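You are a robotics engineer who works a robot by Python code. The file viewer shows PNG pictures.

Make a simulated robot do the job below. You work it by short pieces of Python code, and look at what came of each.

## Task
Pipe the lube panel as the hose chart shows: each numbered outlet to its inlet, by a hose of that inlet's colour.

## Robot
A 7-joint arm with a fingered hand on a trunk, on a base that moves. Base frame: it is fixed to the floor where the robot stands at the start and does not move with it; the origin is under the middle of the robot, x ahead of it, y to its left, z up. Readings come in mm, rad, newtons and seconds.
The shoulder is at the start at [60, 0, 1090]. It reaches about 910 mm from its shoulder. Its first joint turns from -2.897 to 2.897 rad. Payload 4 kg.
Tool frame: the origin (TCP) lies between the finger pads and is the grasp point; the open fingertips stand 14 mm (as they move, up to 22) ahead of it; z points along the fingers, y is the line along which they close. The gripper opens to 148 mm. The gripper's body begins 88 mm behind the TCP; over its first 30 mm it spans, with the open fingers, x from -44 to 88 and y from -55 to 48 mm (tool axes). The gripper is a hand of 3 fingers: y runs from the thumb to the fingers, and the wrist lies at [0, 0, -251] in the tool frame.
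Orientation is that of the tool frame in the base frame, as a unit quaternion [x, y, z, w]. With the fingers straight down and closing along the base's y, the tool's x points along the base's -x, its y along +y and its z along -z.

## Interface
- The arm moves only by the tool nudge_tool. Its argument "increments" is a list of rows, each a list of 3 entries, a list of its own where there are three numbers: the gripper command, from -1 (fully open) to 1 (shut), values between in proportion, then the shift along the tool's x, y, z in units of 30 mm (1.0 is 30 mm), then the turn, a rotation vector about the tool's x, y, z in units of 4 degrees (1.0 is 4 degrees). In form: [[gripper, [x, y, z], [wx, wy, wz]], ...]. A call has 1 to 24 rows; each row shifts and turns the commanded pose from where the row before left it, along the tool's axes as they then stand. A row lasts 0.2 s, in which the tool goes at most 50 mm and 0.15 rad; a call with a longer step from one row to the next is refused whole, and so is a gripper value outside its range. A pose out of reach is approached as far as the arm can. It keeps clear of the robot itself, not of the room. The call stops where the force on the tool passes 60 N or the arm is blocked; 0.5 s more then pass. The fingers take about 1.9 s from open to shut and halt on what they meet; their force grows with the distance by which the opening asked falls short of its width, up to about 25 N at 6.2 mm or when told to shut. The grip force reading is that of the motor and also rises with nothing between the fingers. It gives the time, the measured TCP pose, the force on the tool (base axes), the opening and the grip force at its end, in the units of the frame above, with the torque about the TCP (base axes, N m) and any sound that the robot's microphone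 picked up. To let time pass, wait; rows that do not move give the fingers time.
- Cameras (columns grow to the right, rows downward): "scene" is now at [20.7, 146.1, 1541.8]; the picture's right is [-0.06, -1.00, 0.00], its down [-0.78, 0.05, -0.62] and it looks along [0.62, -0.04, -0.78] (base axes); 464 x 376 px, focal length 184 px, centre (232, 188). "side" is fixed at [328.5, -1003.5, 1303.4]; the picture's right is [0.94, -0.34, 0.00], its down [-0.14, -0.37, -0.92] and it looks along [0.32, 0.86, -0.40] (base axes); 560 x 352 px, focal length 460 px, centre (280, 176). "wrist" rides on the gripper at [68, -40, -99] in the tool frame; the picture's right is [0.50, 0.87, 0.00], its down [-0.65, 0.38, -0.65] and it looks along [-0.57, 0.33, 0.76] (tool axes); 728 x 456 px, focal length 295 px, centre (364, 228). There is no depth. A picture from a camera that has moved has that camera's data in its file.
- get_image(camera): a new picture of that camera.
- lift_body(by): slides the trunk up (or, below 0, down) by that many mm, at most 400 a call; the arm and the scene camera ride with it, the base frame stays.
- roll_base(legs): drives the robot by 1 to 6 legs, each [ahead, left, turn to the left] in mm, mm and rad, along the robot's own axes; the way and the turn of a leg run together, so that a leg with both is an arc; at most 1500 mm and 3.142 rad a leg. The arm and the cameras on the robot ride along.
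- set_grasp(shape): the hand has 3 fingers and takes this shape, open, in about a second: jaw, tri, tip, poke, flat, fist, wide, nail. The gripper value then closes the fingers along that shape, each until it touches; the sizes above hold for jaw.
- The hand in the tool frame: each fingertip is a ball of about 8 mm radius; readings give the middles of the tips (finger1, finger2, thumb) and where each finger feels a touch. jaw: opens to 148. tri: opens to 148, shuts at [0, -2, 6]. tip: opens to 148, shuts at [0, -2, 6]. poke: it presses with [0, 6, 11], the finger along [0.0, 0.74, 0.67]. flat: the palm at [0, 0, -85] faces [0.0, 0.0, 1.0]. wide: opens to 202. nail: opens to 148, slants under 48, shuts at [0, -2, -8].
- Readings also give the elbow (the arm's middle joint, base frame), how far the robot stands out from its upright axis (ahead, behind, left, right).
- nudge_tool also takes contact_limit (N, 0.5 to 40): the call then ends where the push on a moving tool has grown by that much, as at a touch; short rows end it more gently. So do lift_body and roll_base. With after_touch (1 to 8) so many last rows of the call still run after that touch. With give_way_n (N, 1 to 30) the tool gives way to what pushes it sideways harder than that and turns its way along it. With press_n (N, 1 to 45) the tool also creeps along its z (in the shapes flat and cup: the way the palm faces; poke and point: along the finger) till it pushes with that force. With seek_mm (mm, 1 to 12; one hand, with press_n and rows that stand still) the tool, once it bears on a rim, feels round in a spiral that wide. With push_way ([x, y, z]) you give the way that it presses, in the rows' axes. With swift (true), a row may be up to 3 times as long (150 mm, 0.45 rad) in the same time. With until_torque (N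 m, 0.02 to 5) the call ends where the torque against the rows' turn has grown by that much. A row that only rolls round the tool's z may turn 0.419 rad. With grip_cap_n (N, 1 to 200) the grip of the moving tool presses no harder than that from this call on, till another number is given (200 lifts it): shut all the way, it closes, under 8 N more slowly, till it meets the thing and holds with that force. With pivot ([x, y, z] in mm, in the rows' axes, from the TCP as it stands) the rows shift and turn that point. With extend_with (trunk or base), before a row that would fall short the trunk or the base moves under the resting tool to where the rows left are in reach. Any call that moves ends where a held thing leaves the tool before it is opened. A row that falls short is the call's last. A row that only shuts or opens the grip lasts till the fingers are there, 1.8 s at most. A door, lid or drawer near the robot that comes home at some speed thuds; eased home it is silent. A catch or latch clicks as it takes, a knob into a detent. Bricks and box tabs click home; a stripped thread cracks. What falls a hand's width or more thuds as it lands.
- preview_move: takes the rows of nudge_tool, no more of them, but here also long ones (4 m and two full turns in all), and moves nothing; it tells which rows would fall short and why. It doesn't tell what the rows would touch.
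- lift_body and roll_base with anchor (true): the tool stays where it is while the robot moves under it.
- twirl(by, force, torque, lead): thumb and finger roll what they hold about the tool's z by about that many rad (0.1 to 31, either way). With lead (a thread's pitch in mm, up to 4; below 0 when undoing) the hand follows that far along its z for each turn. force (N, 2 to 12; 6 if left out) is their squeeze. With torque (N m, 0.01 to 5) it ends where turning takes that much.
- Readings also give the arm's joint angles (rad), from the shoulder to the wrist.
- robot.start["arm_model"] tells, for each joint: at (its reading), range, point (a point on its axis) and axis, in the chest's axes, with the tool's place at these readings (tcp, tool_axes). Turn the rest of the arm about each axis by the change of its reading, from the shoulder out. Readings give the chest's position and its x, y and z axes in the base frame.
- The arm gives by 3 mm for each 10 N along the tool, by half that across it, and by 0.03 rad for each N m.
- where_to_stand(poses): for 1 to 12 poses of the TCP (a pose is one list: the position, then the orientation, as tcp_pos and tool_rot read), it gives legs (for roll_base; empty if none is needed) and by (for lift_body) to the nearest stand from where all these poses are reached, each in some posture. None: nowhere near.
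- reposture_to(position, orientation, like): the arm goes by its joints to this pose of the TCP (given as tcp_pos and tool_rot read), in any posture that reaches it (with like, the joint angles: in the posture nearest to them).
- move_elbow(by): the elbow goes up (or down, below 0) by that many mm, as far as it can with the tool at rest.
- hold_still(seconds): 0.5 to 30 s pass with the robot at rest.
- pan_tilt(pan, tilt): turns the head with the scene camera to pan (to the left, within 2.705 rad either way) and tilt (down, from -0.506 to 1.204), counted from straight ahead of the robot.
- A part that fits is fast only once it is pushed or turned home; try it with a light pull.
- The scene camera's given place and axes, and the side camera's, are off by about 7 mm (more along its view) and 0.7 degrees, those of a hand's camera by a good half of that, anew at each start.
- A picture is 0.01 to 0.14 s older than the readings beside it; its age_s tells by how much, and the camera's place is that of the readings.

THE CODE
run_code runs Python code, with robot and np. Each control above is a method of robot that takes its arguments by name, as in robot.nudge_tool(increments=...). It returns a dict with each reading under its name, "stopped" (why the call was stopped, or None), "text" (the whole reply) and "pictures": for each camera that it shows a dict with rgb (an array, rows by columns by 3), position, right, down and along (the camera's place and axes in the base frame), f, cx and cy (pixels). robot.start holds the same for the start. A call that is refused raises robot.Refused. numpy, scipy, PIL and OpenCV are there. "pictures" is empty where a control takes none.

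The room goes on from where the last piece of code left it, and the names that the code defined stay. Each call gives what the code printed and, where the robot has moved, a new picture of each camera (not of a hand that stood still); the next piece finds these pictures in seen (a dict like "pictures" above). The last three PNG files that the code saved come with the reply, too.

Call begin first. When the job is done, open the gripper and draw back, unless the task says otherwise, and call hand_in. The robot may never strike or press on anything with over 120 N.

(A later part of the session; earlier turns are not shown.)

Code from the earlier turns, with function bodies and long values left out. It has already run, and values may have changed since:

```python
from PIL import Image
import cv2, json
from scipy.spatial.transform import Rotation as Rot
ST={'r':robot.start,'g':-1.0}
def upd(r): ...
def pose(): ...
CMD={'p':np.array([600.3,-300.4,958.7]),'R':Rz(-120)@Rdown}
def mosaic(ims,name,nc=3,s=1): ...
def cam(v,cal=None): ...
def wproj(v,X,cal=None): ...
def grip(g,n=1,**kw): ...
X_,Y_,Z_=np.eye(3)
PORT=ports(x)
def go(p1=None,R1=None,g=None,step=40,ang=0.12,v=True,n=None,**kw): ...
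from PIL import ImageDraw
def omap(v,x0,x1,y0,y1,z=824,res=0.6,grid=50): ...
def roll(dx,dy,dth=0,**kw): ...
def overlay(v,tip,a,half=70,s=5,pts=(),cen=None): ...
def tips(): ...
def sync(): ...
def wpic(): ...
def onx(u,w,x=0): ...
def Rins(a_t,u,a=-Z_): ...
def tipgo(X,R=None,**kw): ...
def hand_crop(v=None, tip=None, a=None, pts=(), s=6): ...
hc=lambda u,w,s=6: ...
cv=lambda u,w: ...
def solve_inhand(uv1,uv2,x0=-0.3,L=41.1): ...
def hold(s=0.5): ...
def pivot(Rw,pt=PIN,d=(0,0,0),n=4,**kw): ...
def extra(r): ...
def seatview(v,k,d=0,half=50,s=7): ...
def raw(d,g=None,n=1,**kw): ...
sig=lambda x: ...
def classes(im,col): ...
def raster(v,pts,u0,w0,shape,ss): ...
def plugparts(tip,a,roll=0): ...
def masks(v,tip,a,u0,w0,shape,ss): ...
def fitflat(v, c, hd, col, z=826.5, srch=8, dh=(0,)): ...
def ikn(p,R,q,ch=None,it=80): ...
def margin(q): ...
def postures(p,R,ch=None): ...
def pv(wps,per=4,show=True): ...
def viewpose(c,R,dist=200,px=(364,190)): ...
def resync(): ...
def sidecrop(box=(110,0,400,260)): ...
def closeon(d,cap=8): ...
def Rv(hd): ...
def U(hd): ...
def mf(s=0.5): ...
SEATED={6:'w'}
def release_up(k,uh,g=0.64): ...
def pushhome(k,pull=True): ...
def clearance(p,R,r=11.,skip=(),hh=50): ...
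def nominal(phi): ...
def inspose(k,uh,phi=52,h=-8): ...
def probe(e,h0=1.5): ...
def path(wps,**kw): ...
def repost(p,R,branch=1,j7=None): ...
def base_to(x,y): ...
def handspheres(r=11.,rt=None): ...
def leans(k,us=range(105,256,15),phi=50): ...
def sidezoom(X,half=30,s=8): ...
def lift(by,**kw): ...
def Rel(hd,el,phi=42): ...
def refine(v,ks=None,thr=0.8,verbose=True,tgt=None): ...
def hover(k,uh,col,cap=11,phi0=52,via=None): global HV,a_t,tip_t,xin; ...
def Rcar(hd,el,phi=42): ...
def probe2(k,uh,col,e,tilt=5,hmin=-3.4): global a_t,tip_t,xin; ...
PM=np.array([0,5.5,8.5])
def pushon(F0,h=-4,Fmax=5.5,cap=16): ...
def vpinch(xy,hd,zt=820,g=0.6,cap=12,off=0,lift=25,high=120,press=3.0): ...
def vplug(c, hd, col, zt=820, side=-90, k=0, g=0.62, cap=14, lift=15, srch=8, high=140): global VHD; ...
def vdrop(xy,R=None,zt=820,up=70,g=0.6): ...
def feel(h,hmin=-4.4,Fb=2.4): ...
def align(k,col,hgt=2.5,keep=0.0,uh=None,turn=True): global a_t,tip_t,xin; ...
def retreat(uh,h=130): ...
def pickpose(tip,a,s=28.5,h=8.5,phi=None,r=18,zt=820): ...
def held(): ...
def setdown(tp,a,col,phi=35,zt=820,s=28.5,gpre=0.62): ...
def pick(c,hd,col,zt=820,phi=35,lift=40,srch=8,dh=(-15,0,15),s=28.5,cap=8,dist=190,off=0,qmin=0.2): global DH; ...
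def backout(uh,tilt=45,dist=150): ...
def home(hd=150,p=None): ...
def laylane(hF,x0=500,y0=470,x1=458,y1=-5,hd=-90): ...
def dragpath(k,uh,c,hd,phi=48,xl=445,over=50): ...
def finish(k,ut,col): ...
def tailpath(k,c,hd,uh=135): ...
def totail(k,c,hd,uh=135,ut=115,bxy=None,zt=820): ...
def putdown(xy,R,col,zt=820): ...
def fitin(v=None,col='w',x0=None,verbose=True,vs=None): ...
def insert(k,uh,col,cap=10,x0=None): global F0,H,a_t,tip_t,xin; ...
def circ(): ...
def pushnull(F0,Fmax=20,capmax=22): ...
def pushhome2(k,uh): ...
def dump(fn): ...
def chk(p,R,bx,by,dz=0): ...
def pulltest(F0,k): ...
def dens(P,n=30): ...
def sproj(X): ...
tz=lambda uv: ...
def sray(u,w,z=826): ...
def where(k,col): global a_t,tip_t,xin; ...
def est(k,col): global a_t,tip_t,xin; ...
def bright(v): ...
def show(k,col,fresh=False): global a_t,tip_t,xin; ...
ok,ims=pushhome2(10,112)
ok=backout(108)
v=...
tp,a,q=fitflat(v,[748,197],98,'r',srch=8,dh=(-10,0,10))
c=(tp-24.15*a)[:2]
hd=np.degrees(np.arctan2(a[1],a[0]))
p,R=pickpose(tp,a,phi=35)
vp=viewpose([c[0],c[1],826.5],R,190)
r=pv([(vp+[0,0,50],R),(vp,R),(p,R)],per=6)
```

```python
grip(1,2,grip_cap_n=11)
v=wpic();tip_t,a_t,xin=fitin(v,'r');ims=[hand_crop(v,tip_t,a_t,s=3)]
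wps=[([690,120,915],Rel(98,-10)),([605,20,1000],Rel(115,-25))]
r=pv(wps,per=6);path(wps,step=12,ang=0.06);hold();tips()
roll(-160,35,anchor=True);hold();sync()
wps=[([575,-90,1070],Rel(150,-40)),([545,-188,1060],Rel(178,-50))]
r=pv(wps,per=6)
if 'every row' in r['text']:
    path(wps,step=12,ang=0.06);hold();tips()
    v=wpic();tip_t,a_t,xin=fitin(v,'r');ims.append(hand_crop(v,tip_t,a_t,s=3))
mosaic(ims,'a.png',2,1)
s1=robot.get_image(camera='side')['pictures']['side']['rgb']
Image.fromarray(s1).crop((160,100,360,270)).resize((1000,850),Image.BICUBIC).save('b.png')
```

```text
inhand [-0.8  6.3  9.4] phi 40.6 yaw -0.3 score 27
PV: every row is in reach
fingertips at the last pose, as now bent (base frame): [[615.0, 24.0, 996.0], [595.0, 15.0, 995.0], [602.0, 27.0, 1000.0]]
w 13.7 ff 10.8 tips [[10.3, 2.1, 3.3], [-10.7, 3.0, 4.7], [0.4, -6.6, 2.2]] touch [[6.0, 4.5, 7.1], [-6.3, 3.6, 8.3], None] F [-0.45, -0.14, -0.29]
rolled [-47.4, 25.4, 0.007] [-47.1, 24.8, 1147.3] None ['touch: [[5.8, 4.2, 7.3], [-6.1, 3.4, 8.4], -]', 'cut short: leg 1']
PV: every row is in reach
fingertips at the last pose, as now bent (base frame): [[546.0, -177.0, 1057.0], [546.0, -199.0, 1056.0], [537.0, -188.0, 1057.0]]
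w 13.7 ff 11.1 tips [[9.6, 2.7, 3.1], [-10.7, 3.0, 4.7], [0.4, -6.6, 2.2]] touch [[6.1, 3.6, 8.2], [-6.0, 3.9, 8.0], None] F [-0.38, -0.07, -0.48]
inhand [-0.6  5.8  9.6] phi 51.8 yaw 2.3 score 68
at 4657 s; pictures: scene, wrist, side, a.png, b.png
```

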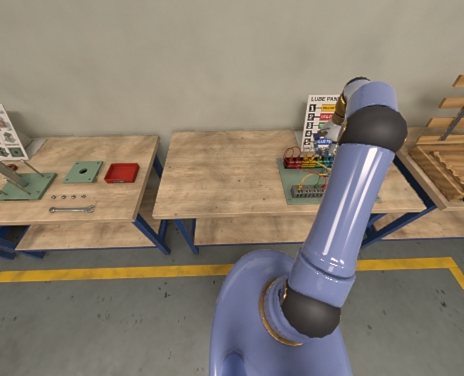

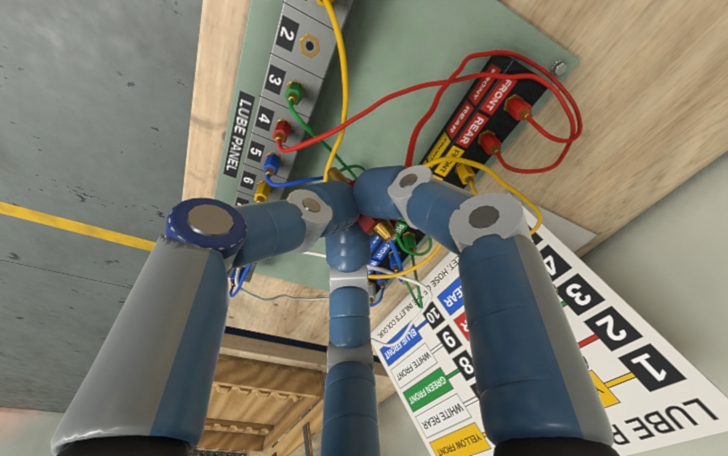

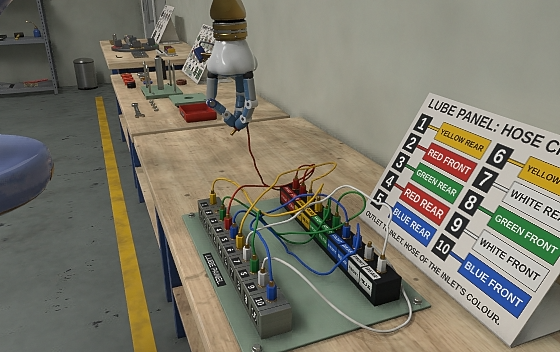

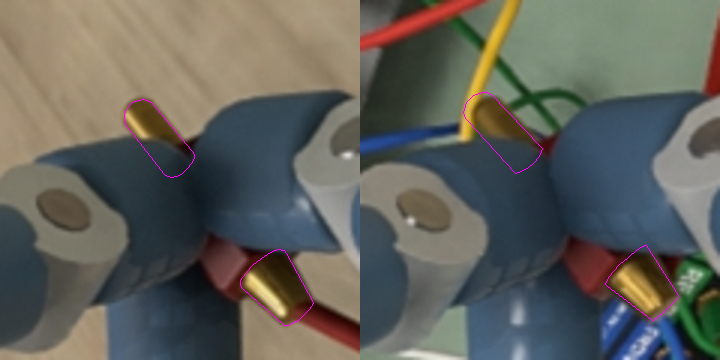

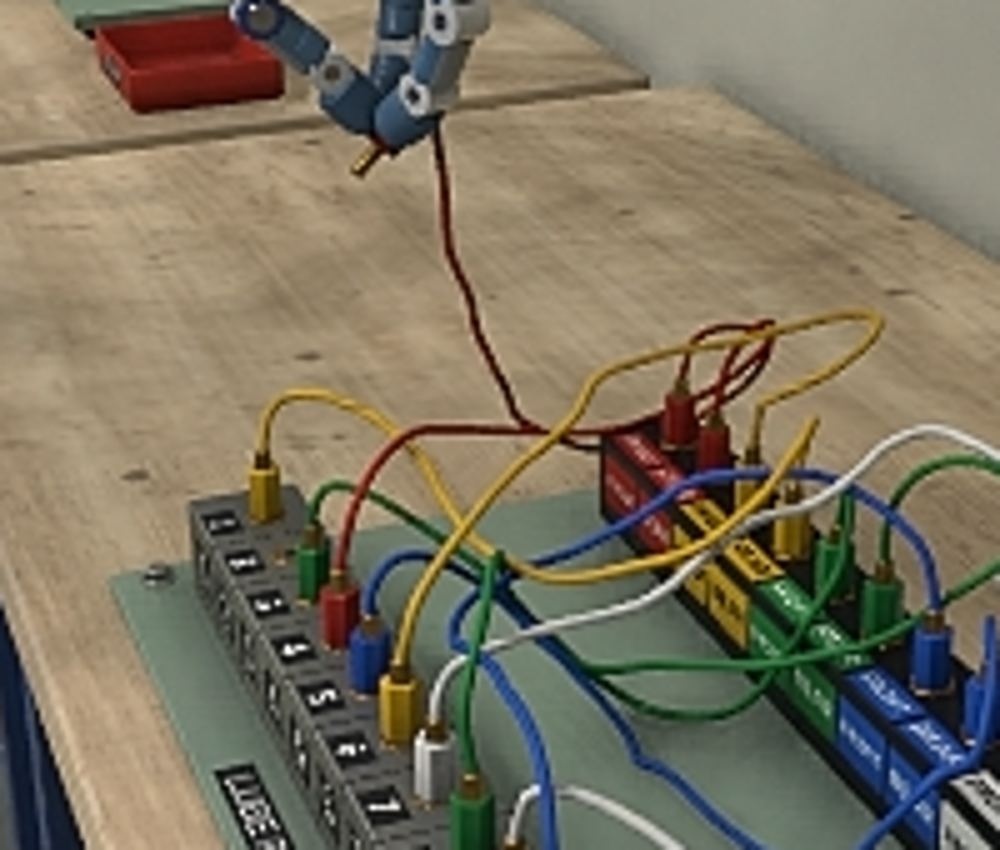

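```python
roll(-45,10,anchor=True);hold();sync()
pi,Ri=inspose(1,182,52,30)
wps=[([490,-183,992],Rel(182,-66)),(pi+[-10,0,6],Ri)]
r=pv(wps,per=6)
if 'every row' in r['text']:
    path(wps,step=10,ang=0.05);hold();tips()
    v=wpic();tip_t,a_t,xin=fitin(v,'r');mosaic([hand_crop(v,tip_t,a_t,[PORT[1]],s=4)],'a.png',1,1)
s1=robot.get_image(camera='side')['pictures']['side']['rgb']
Image.fromarray(s1).crop((150,110,330,270)).resize((900,800),Image.BICUBIC).save('b.png')
```

```text
rolled [-96.5, 35.6, 0.004] [-92.9, 34.5, 1146.8] None ['touch: [[6.5, 4.0, 8.1], [-6.5, 3.9, 6.9], -]']
PV: every row is in reach
fingertips at the last pose, as now bent (base frame): [[482.0, -168.0, 934.0], [483.0, -189.0, 933.0], [476.0, -179.0, 928.0]]
w 13.7 ff 11.5 tips [[9.6, 2.7, 3.1], [-10.7, 3.0, 4.7], [-0.1, -6.1, 2.1]] touch [[5.8, 3.9, 8.5], [-6.8, 3.2, 8.5], None] F [-0.36, 0.13, -0.28]
inhand [-0.5  6.8  9.7] phi 52.8 yaw 1.2 score 62
at 4664 s; pictures: scene, wrist, side, a.png, b.png
```

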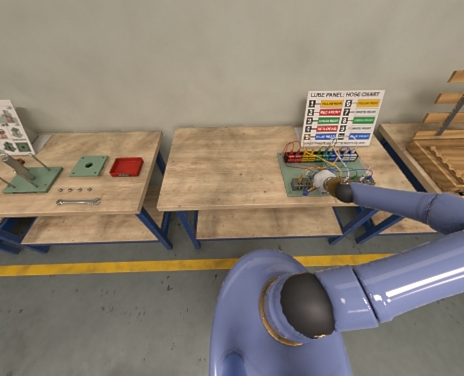

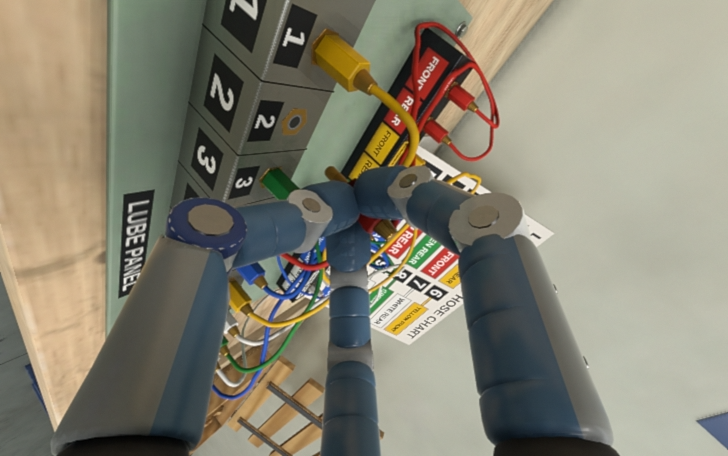

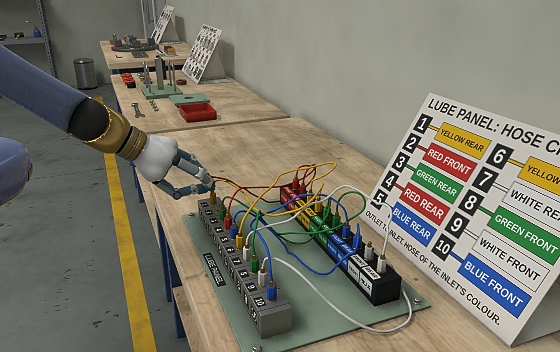

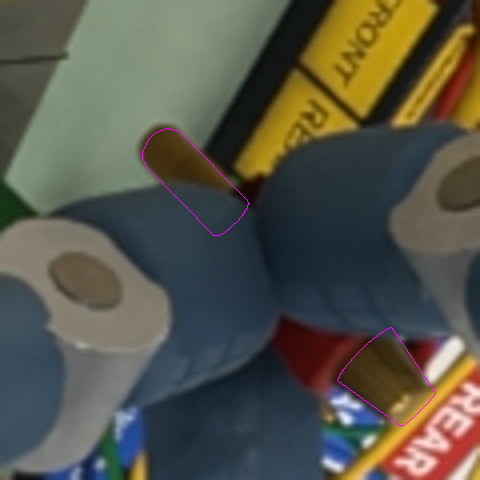

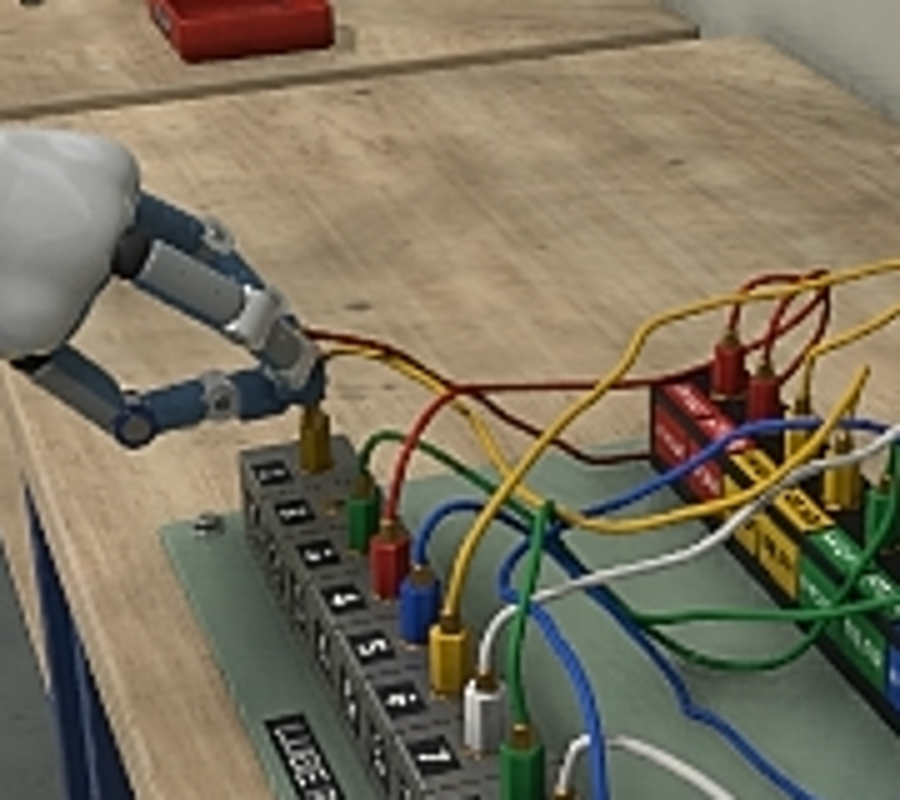

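```python
print(ST['r']['elbow'],ST['r']['joint angles'])
if ST['r']['elbow'][2]<1300:
    r=upd(robot.move_elbow(by=200));print(r['stopped'],r['elbow'],r['joint angles'],extra(r));resync();tips()
print(CMD['p'],pose()[0])
```

```text
[42.5, -260.3, 1297.3] [1.433, 1.054, 0.997, 2.115, 0.197, -0.314, -1.264]
None [143.4, -140.1, 1378.9] [0.826, 0.707, 0.236, 2.114, -0.838, -0.56, 0.183] ['out of reach, approached as far as the arm can: row 1']
w 13.7 ff 10.9 tips [[9.6, 2.7, 3.1], [-10.7, 3.0, 4.7], [-0.1, -6.1, 2.1]] touch [[6.5, 3.6, 7.4], [-6.4, 3.4, 8.2], None] F [0.02, -0.06, -0.25]
[ 478.53 -178.36  933.74] [ 478.4 -178.1  933.5]
at 4667 s; pictures: scene, wrist, side
```

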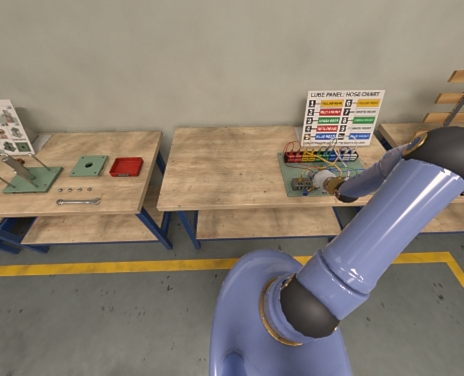

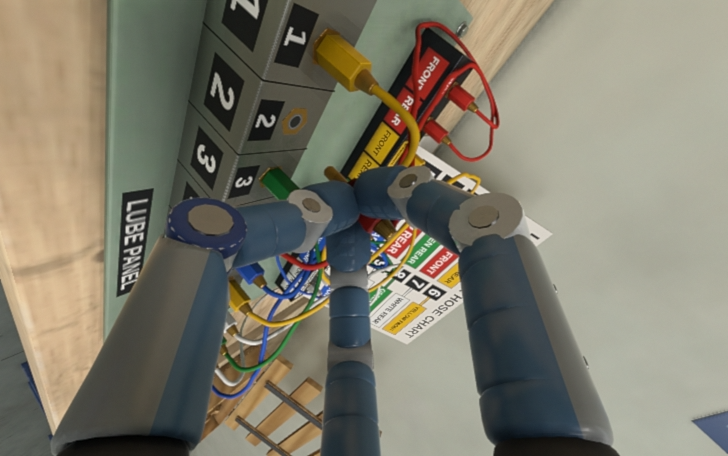

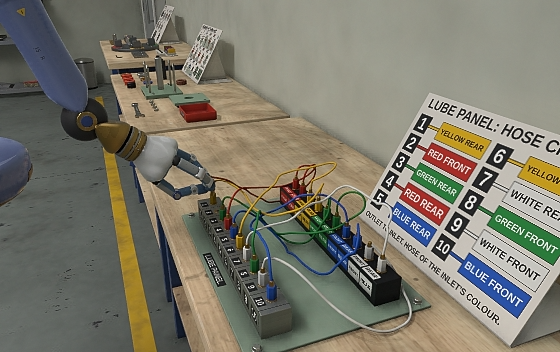

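```python
PY=6.5;k=1;uh=182
v=wpic();tip_t,a_t,xin=fitin(v,'r');phi=xin[3]*2
keep=float(np.clip(phi-59,0,17)+np.clip((phi-50)*0.4,0,3));tg=-Z_+U(uh)*np.tan(np.radians(keep))
R=Rins(a_t,U(uh),tg);print('keep',keep,clearance(PORT[k]+[0,0,-4]-R@tip_t,R))
pf=PORT[k]+[0,0,-4]-R@tip_t
r=pv([(PORT[k]+[0,0,18]-R@tip_t,R),(pf,R),(PORT[k]+[0,0,42],Rv(183))],per=7)
path([(PORT[k]+[-2,0,18]-R@tip_t,R),(PORT[k]+[0,0,7]-R@tip_t,R)],step=10);resync()
im1,e=align(k,'r',hgt=3,keep=keep,uh=uh)
im2,e=align(k,'r',hgt=2,keep=keep,uh=uh,turn=False)
e,a,im=show(k,'r');mosaic([im],'b.png',1,1);tips()
```

```text
inhand [-0.5  6.7  9.8] phi 54.0 yaw 1.3 score 62
keep 1.5836289992997536 [('f270', 'ob', 4.0), ('f30', 0, 5.8), ('f150', 2, 8.8)]
PV: every row is in reach
fingertips at the last pose, as now bent (base frame): [[501.0, -168.0, 910.0], [502.0, -189.0, 909.0], [494.0, -178.0, 911.0]]
inhand [-0.6  6.1 10.2] phi 53.6 yaw 0.6 score 51
  e [ 1.74 -1.83  6.17] a [-0.02 -0.01 -1.  ]
inhand [-0.5  6.3 10.2] phi 54.8 yaw 1.0 score 61
  e [-2.27  1.47  4.54] a [-0.05  0.01 -1.  ]
refine [(1, 0.87)] [-0.12 -0.73  0.52] res 0.02
inhand [-0.5  6.1 10.2] phi 54.8 yaw 1.4 score 64
  e [0.26 0.02 1.69] a [-0.05  0.02 -1.  ]
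w 13.7 ff 11.5 tips [[9.6, 2.7, 3.1], [-11.4, 1.7, 4.6], [-0.1, -6.1, 2.1]] touch [[6.1, 4.8, 7.2], [-5.6, 2.8, 7.9], None] F [-0.03, 0.07, 0.22]
at 4672 s; pictures: scene, wrist, side, b.png
```

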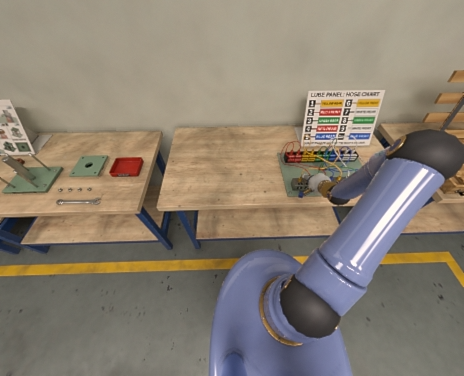

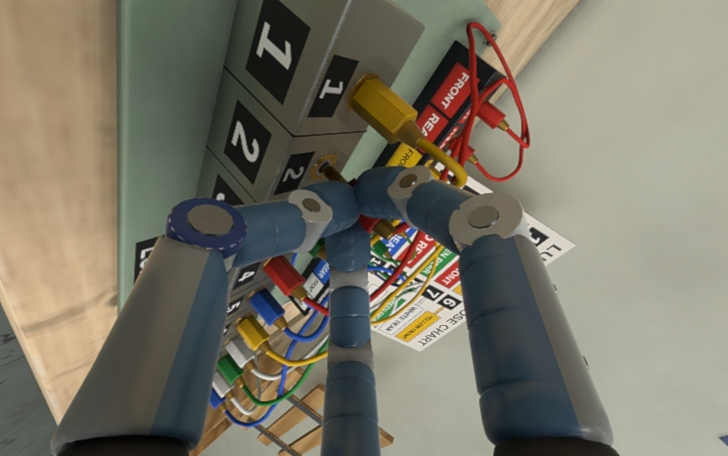

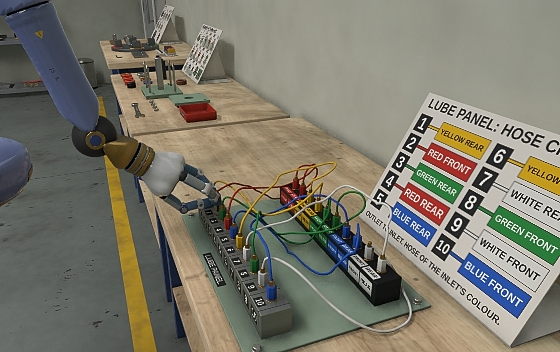

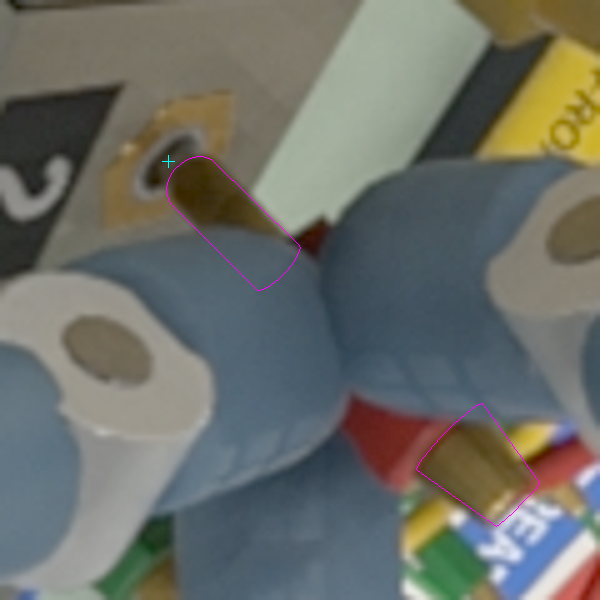

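```python
F0=mf(1.0);z0=pose()[0][2];print(F0,pose()[0])
for i in range(7):
    r=raw([0,0,-0.9]);F=mf()-F0;print(F,pose()[0])
    if F[2]>1.8:break
e,a,im=show(1,'r');mosaic([im],'b.png',1,1);tips()
```

```text
[-0.06  0.   -0.14] [ 489.3 -177.2  900. ]
[-0.26 -0.08 -0.06] [ 489.  -178.2  900. ]
[-0.16 -0.48  0.16] [ 489.  -177.3  897. ]
[-0.21  0.33 -0.11] [ 489.  -177.4  896.6]
[-1.38  0.32  0.49] [ 489.2 -179.1  896. ]
[-1.09  0.43  0.26] [ 489.3 -179.1  896. ]
[-1.43 -0.09  2.26] [ 488.6 -178.7  894.7]
no ports
inhand [-0.7  6.2 10.1] phi 55.5 yaw 1.0 score 49
  e [-0.63 -1.07 -3.95] a [-0.06  0.01 -1.  ]
w 13.9 ff 11.1 tips [[9.1, 2.6, 4.3], [-11.4, 1.7, 4.6], [-0.1, -5.9, 1.4]] touch [[6.1, 3.5, 7.8], [-6.6, 4.2, 7.8], [-0.9, -3.8, 7.7]] F [-1.49, -0.09, 2.12]
at 4679 s; pictures: scene, wrist, side, b.png
```

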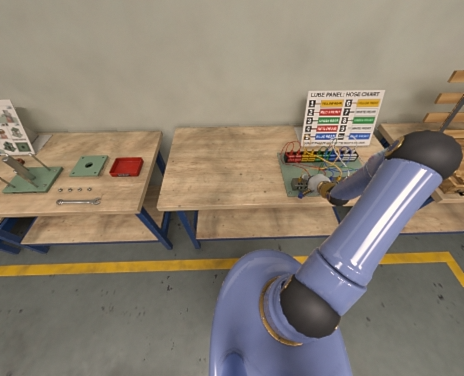

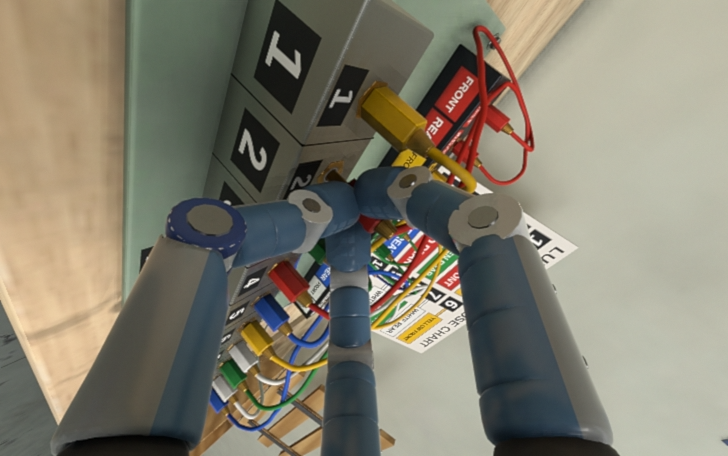

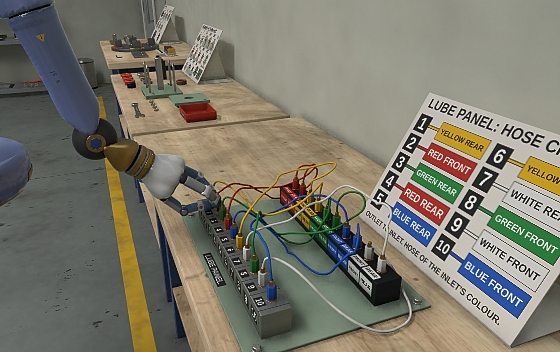

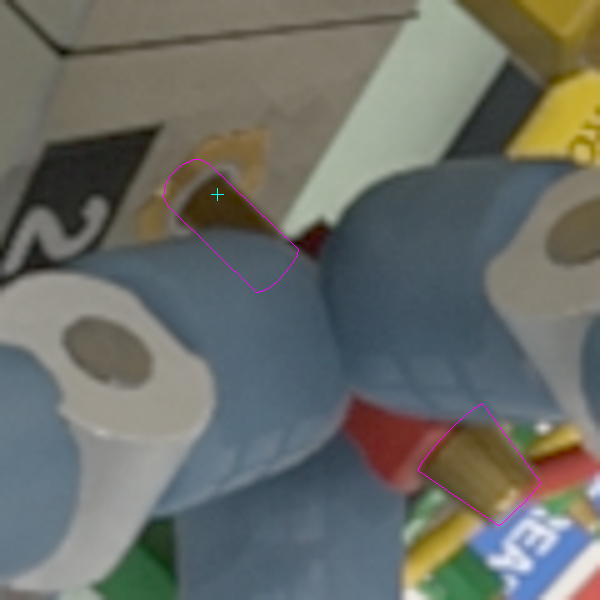

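```python
u=U(182);w=np.cross(u,Z_)
pivot(Rot.from_rotvec(w*np.radians(4)).as_matrix(),pt=PM,d=u*1.2+[0,0,-0.7],n=2);F=mf()-F0;print(' pivot',F,pose()[0])
for i in range(7):
    d=np.clip(F[:2]*0.3,-0.5,0.5)*(np.abs(F[:2])>0.8)
    r=raw([d[0],d[1],-1.2],grip_cap_n=13);F=mf()-F0;print(F,pose()[0],r['stopped'],ST['r']['grip_width'])
    if F[2]>6 or not held():break
tips()
e,a,im=show(1,'r');mosaic([im],'b.png',1,1)
```

```text
pivot [1.37 0.15 1.8 ] [ 488.7 -177.9  895.5]
[1.08 0.57 3.81] [ 488.  -177.7  894.7] None 13.3
[ 0.56 -0.04  4.88] [ 489.3 -178.   893.3] None 13.3
[0.51 0.11 2.88] [ 488.9 -178.3  892.5] None 13.3
[0.52 0.   4.72] [ 489.  -178.3  892. ] None 13.3
[0.46 0.15 5.4 ] [ 488.6 -178.2  891.3] None 13.3
[ 0.45 -0.35  6.37] [ 488.2 -178.3  888.8] None 13.3
w 13.3 ff 13.0 tips [[10.1, 3.7, 3.9], [-11.1, 3.1, 3.8], [0.0, -5.1, 0.5]] touch [[5.8, 4.7, 9.1], [-6.0, 5.4, 8.5], None] F [0.39, -0.35, 6.23]
no ports
inhand [-0.4  9.1 10.1] phi 36.6 yaw -0.2 score 39
  e [ 7.18 -1.   -7.97] a [ 0.2  -0.02 -0.98]
at 4685 s; pictures: scene, wrist, side, b.png
```

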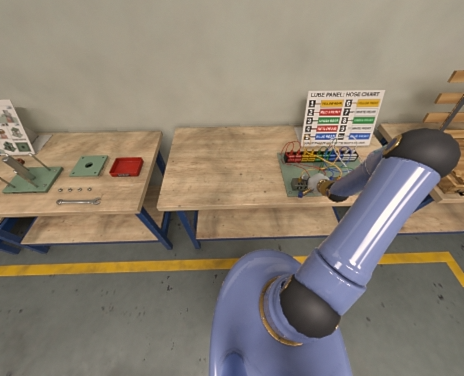

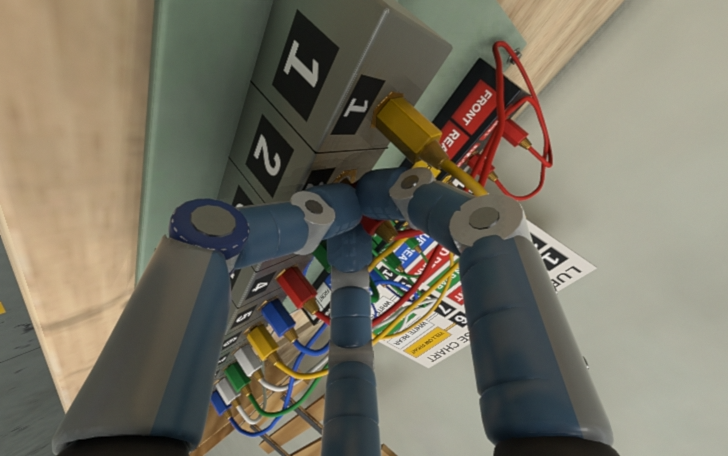

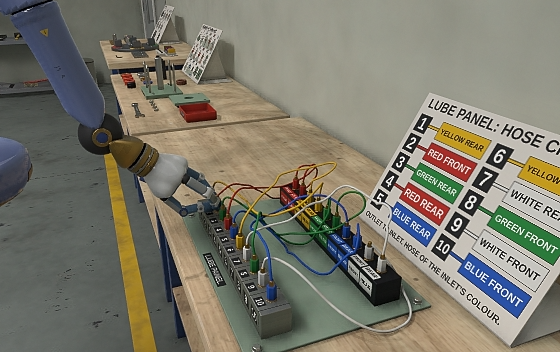

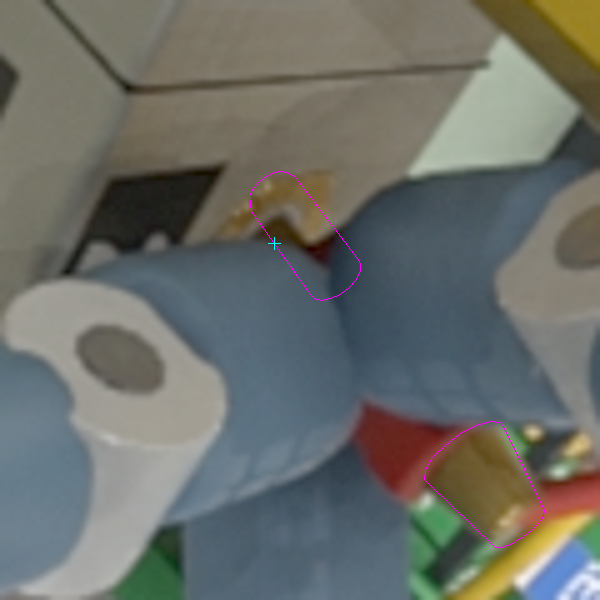

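```python
r=pv([(PORT[1]+U(183)*7+[0,0,36],Rel(183,-65)),(PORT[1]+[0,0,42],Rv(183))],per=8)
if 'every row' in r['text']:
    release_up(1,183,g=0.70);v=wpic();mosaic([seatview(v,1,5,half=45,s=5)],'a.png',1,1);print(mf(),ST['r']['joint angles'])
```

```text
PV: every row is in reach
fingertips at the last pose, as now bent (base frame): [[502.0, -168.0, 909.0], [503.0, -189.0, 909.0], [494.0, -178.0, 912.0]]
[-0.6  -0.34 -0.2 ] [0.799, 1.063, 0.752, 1.272, -0.735, 1.087, -0.014]
at 4692 s; pictures: scene, wrist, side, a.png
```

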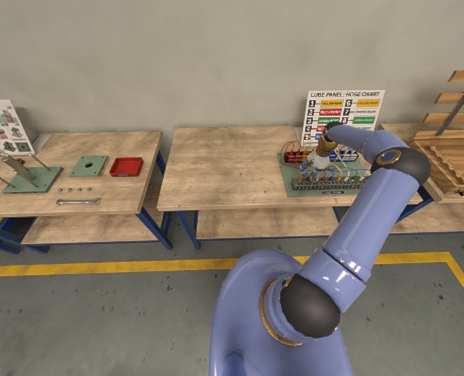

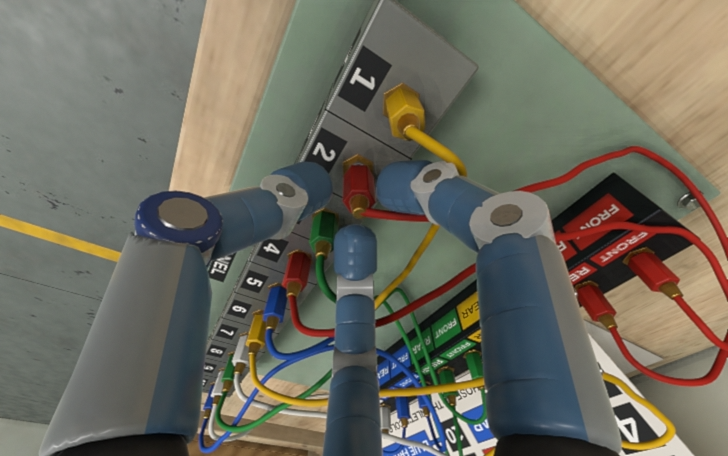

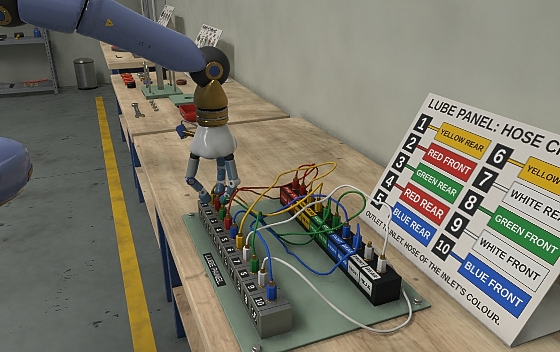

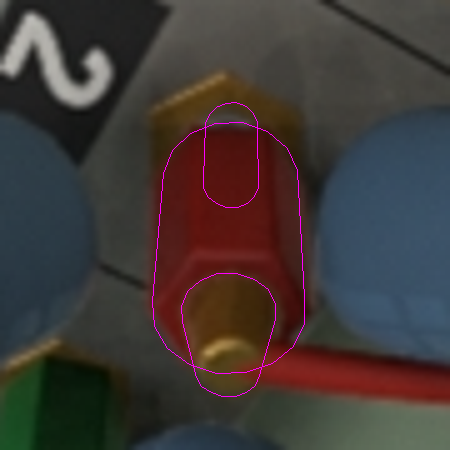

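```python
ok,ims=pushhome2(1,183);mosaic(ims,'a.png',2,1)
if ok: SEATED[1]='r'
```

```text
no ports
no ports
w 6.7 ff 9.8 tips [[10.6, 6.2, 6.1], [-11.2, 6.0, 6.3], [0.7, -9.4, 5.9]] touch [[7.0, 4.5, 5.8], [-5.6, 3.4, 5.8], [0.6, -5.0, 5.7]] F [-0.18, 0.46, 0.56]
(array([-0.26,  2.15]), np.float64(11.593112927211607), array([ 20.43, 160.62, -85.23]))
([0.7, 0.5, 2.5], -0.4, [-0.3, 2.2], [20.0, 161.0, -85.0], [])
([0.2, 0.8, 4.8], 0.2, [0.4, 1.7], [24.0, 159.0, -88.0], [])
([-0.1, 0.3, 7.5], -0.2, [0.3, 1.8], [23.0, 154.0, -88.0], [])
([-0.3, 0.2, 8.8], -1.2, [0.3, 1.8], [23.0, 154.0, -88.0], [])
([-0.5, 0.9, 9.9], -2.6, [0.3, 1.8], [23.0, 154.0, -88.0], [])
([-0.3, 1.1, 8.6], -5.4, [0.3, 1.8], [23.0, 154.0, -88.0], [])
([-0.4, 1.1, 8.9], -6.1, [0.3, 1.8], [23.0, 154.0, -88.0], ['heard: snap'])
([-0.2, 1.0, 10.4], -6.7, [0.3, 1.8], [23.0, 154.0, -88.0], [])
([-0.1, -0.2, 12.2], -7.1, [0.3, 1.6], [24.0, 153.0, -87.0], [])
([-0.2, 1.0, 15.4], -8.1, [0.3, 1.6], [24.0, 153.0, -87.0], [])
  pull [ 0.65 -0.77 -3.45] 3.7
no ports
SNAP
at 4719 s; pictures: scene, wrist, side, a.png
```

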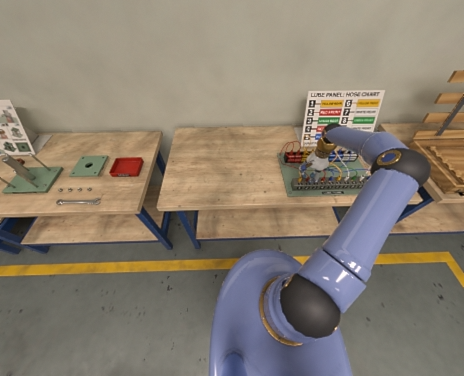

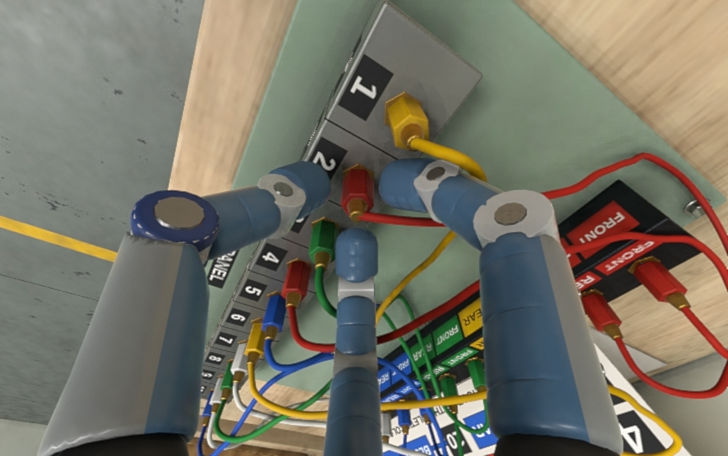

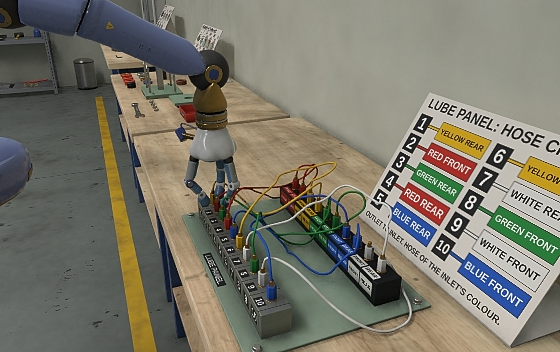

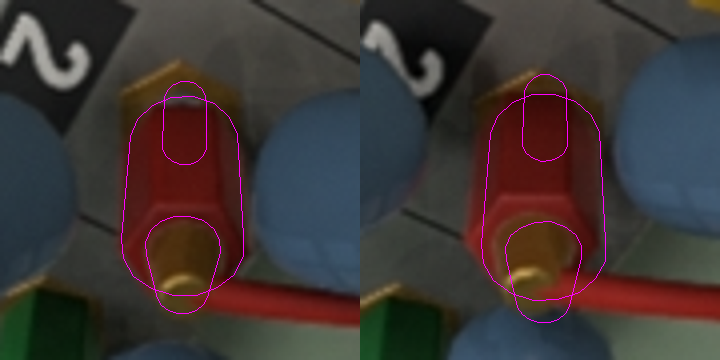

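```python
ok=backout(182,tilt=35,dist=70);print(ok)
if ok:
    go(CMD['p']+[0,0,40],v=False,step=10,contact_limit=3);hold();v1=wpic()
    print(CMD['p'],ST['r']['joint angles'],ST['r']['elbow'])
    s1=robot.get_image(camera='side')['pictures']['side']['rgb']
    Image.fromarray(s1).crop((180,150,430,340)).resize((1250,950),Image.BICUBIC).save('b.png')
```

```text
True
[ 426.54 -179.34  997.3 ] [1.456, 0.661, 1.04, 2.105, -0.883, 0.23, 0.103] [28.9, -180.2, 1400.7]
at 4729 s; pictures: scene, wrist, side, b.png
```

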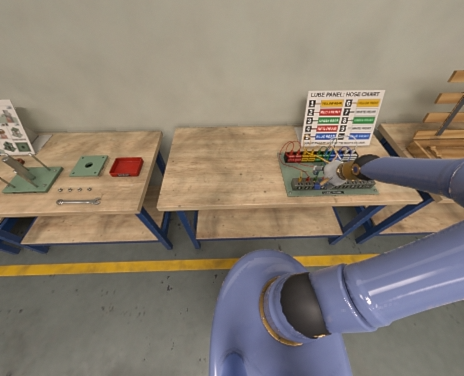

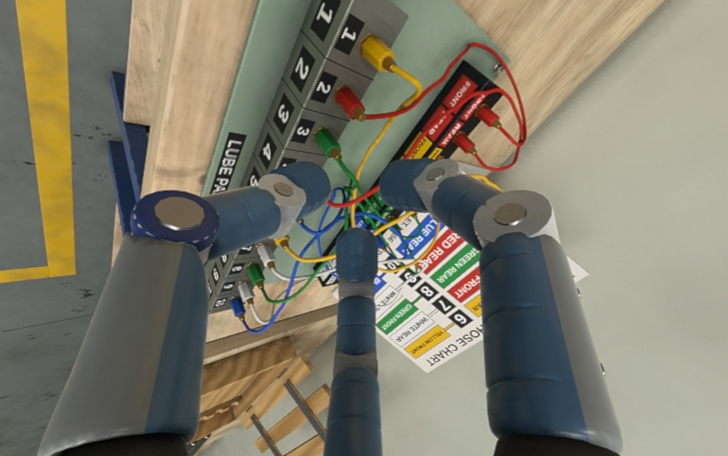

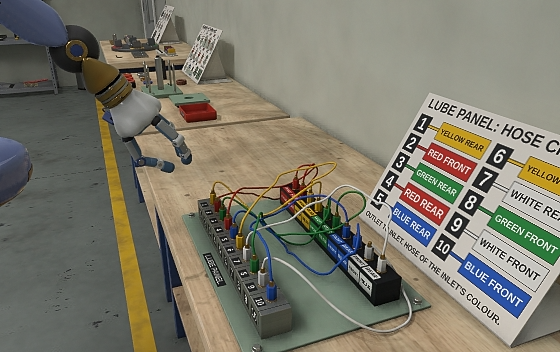

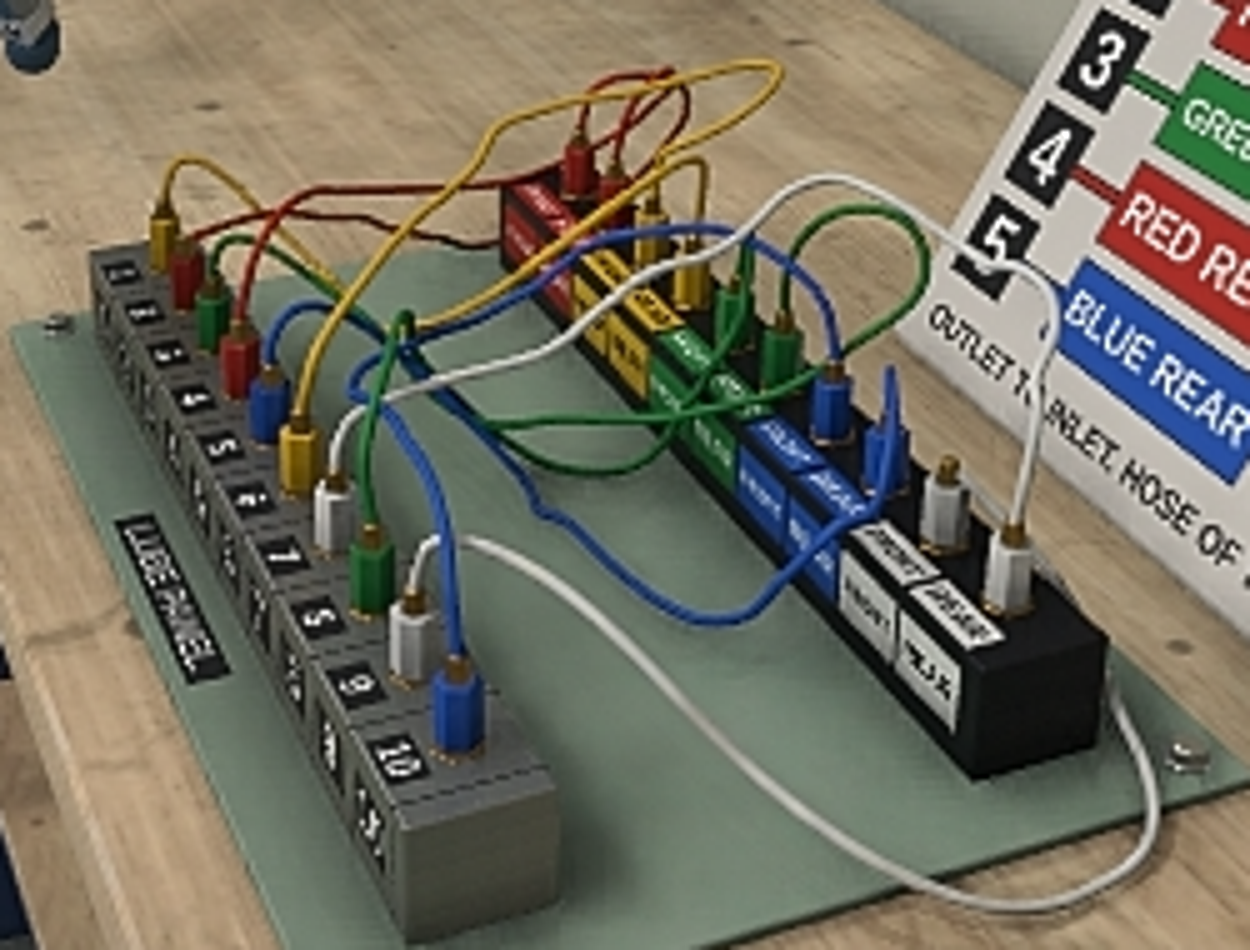

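```python
views=[]
Rl=Rel(182,-72)
path([([450,-200,1050],Rl)],g=-0.3)
roll(20,-170);sync()
for y in (-190,-290,-390,-490):
    path([([455,y,1020],Rl)],g=-0.3);hold();views.append(wpic())
path([([500,-450,1060],Rl)])
roll(120,-60);sync()
for y in (-500,-400,-300,-200):
    path([([630,y,1035],Rl)],g=-0.3);hold();views.append(wpic())
def best(k):
    sc=[]
    for v in views:
        X=PORT[k]+[0,0,12];uv=wproj(v,X);o,Rc=cam(v);d=X-o
        if d@Rc[:,2]<30 or not(25<uv[0]<703 and 25<uv[1]<431):continue
        box=v['rgb'][int(uv[1])-10:int(uv[1])+10,int(uv[0])-10:int(uv[0])+10]
        pen=(uv[1]>135)*1000*(abs(uv[0]-357)<35 or abs(uv[0]-357)>150)
        sc.append((np.linalg.norm(d)+pen+0.3*abs(uv[0]-340),id(v),v))
    return min(sc,key=lambda s:s[0])[2]
def tile(k):
    v=best(k);uv=wproj(v,PORT[k]+[0,0,12]);h=int(295/np.linalg.norm(PORT[k]-cam(v)[0])*28)
    im=overlay(v,PORT[k]+[0,0,-13],-Z_,half=h,s=6,cen=PORT[k]+[0,0,12]);im=cv2.resize(im,(280,280))
    im=(255*(im/255)**0.7).astype(np.uint8);I=Image.fromarray(im);ImageDraw.Draw(I).text((4,4),str(k),fill=(0,255,255));return np.array(I)
mosaic([tile(k) for k in range(10)],'a.png',5,1);mosaic([tile(k) for k in range(10,20)],'b.png',5,1)
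```

```text
rolled [-70.6, -133.2, 0.007] [-72.3, -137.2, 1145.8] None []
rolled [49.5, -192.5, 0.008] [48.0, -196.5, 1144.5] None []
at 4746 s; pictures: scene, wrist, side, a.png, b.png
```

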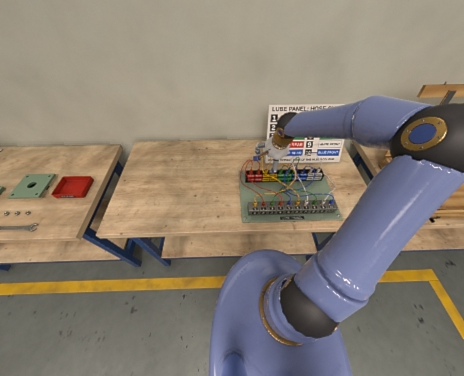

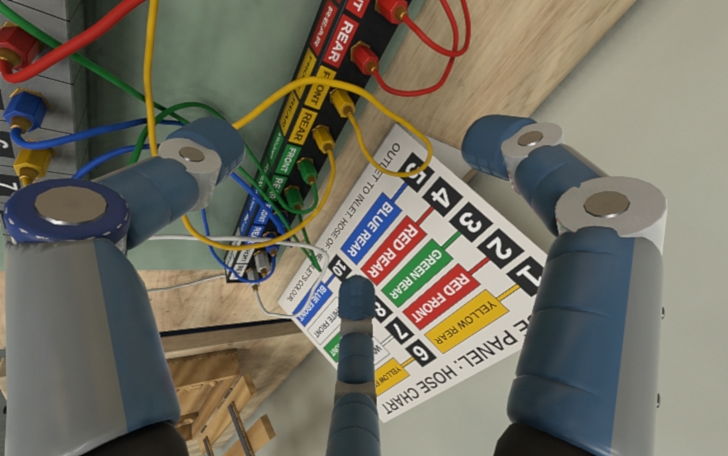

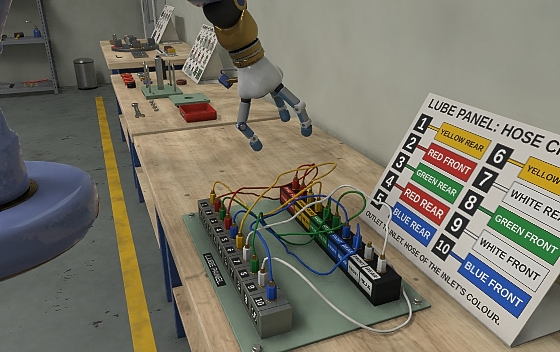

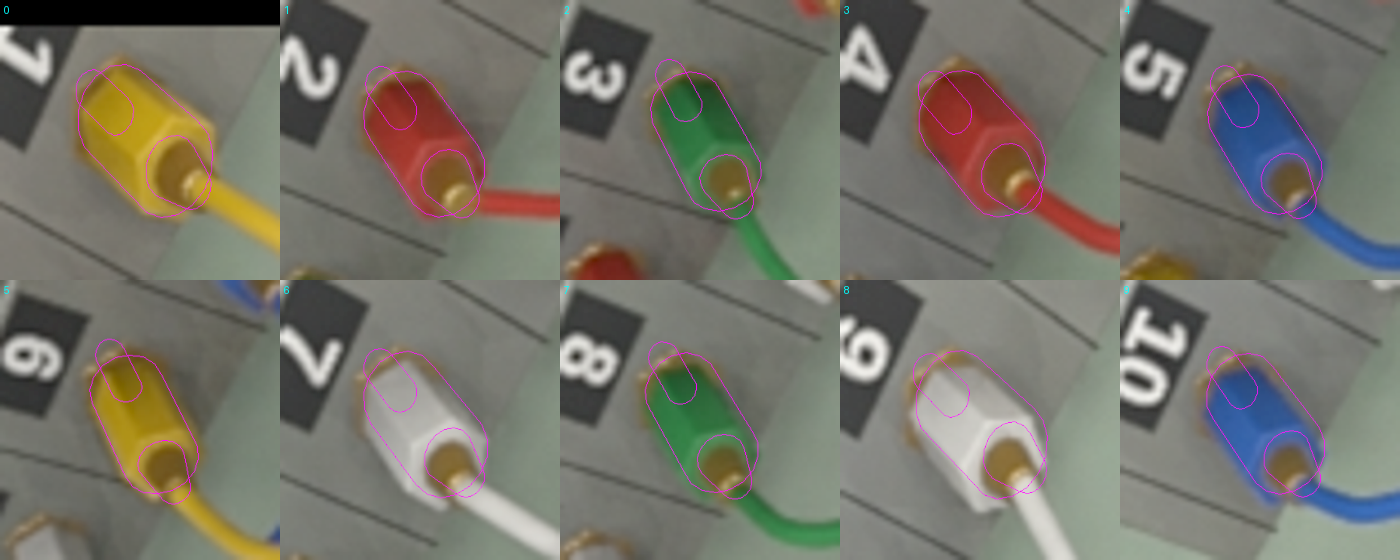

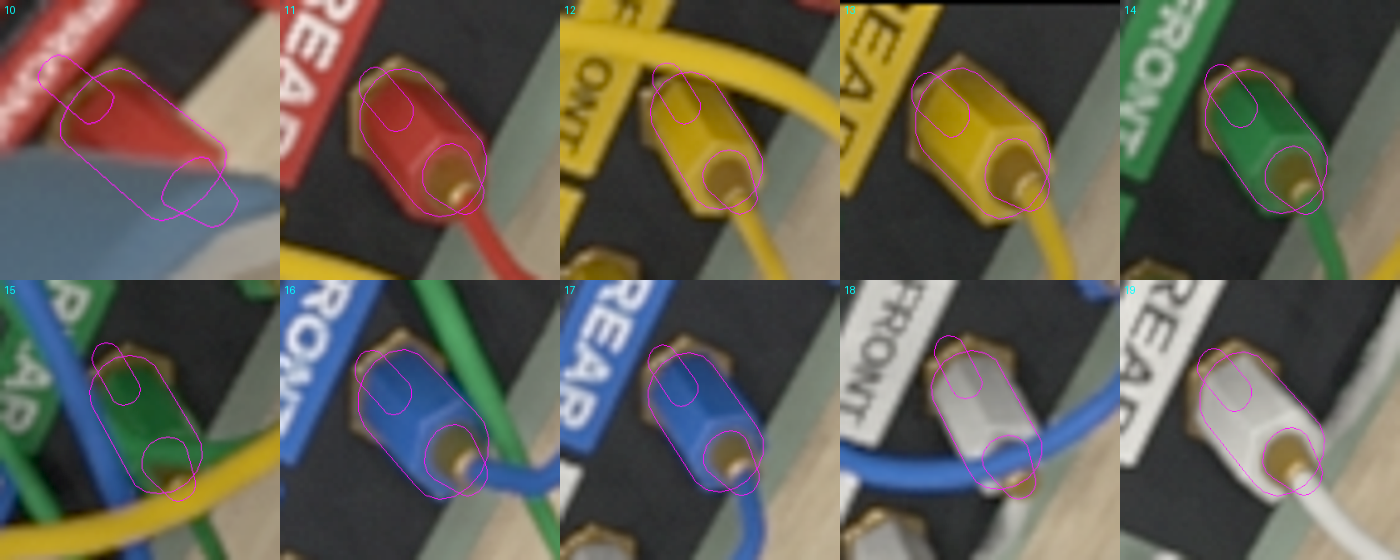

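```python
path([([630,-110,1060],Rl)],g=-0.3);hold();views.append(wpic());im10=tile(10)
path([([560,60,1120],Rv(150))],g=-1)
roll(-200,60);sync();hold(2)
print(CMD['p'],ST['r']['grip_width'],ST['r']['robot x, y, heading'])
mosaic([im10],'a.png',1,1.4)
s1=robot.get_image(camera='side')['pictures']['side']['rgb']
Image.fromarray(s1).crop((170,80,560,352)).resize((1365,952),Image.BICUBIC).save('b.png')
```

```text
rolled [-155.2, -138.7, 0.004] [-151.9, -137.2, 1146.0] None []
[ 361.7  118.3 1121.2] 147.5 [-154.7, -138.8, 0.004]
at 4754 s; pictures: scene, wrist, side, a.png, b.png
```

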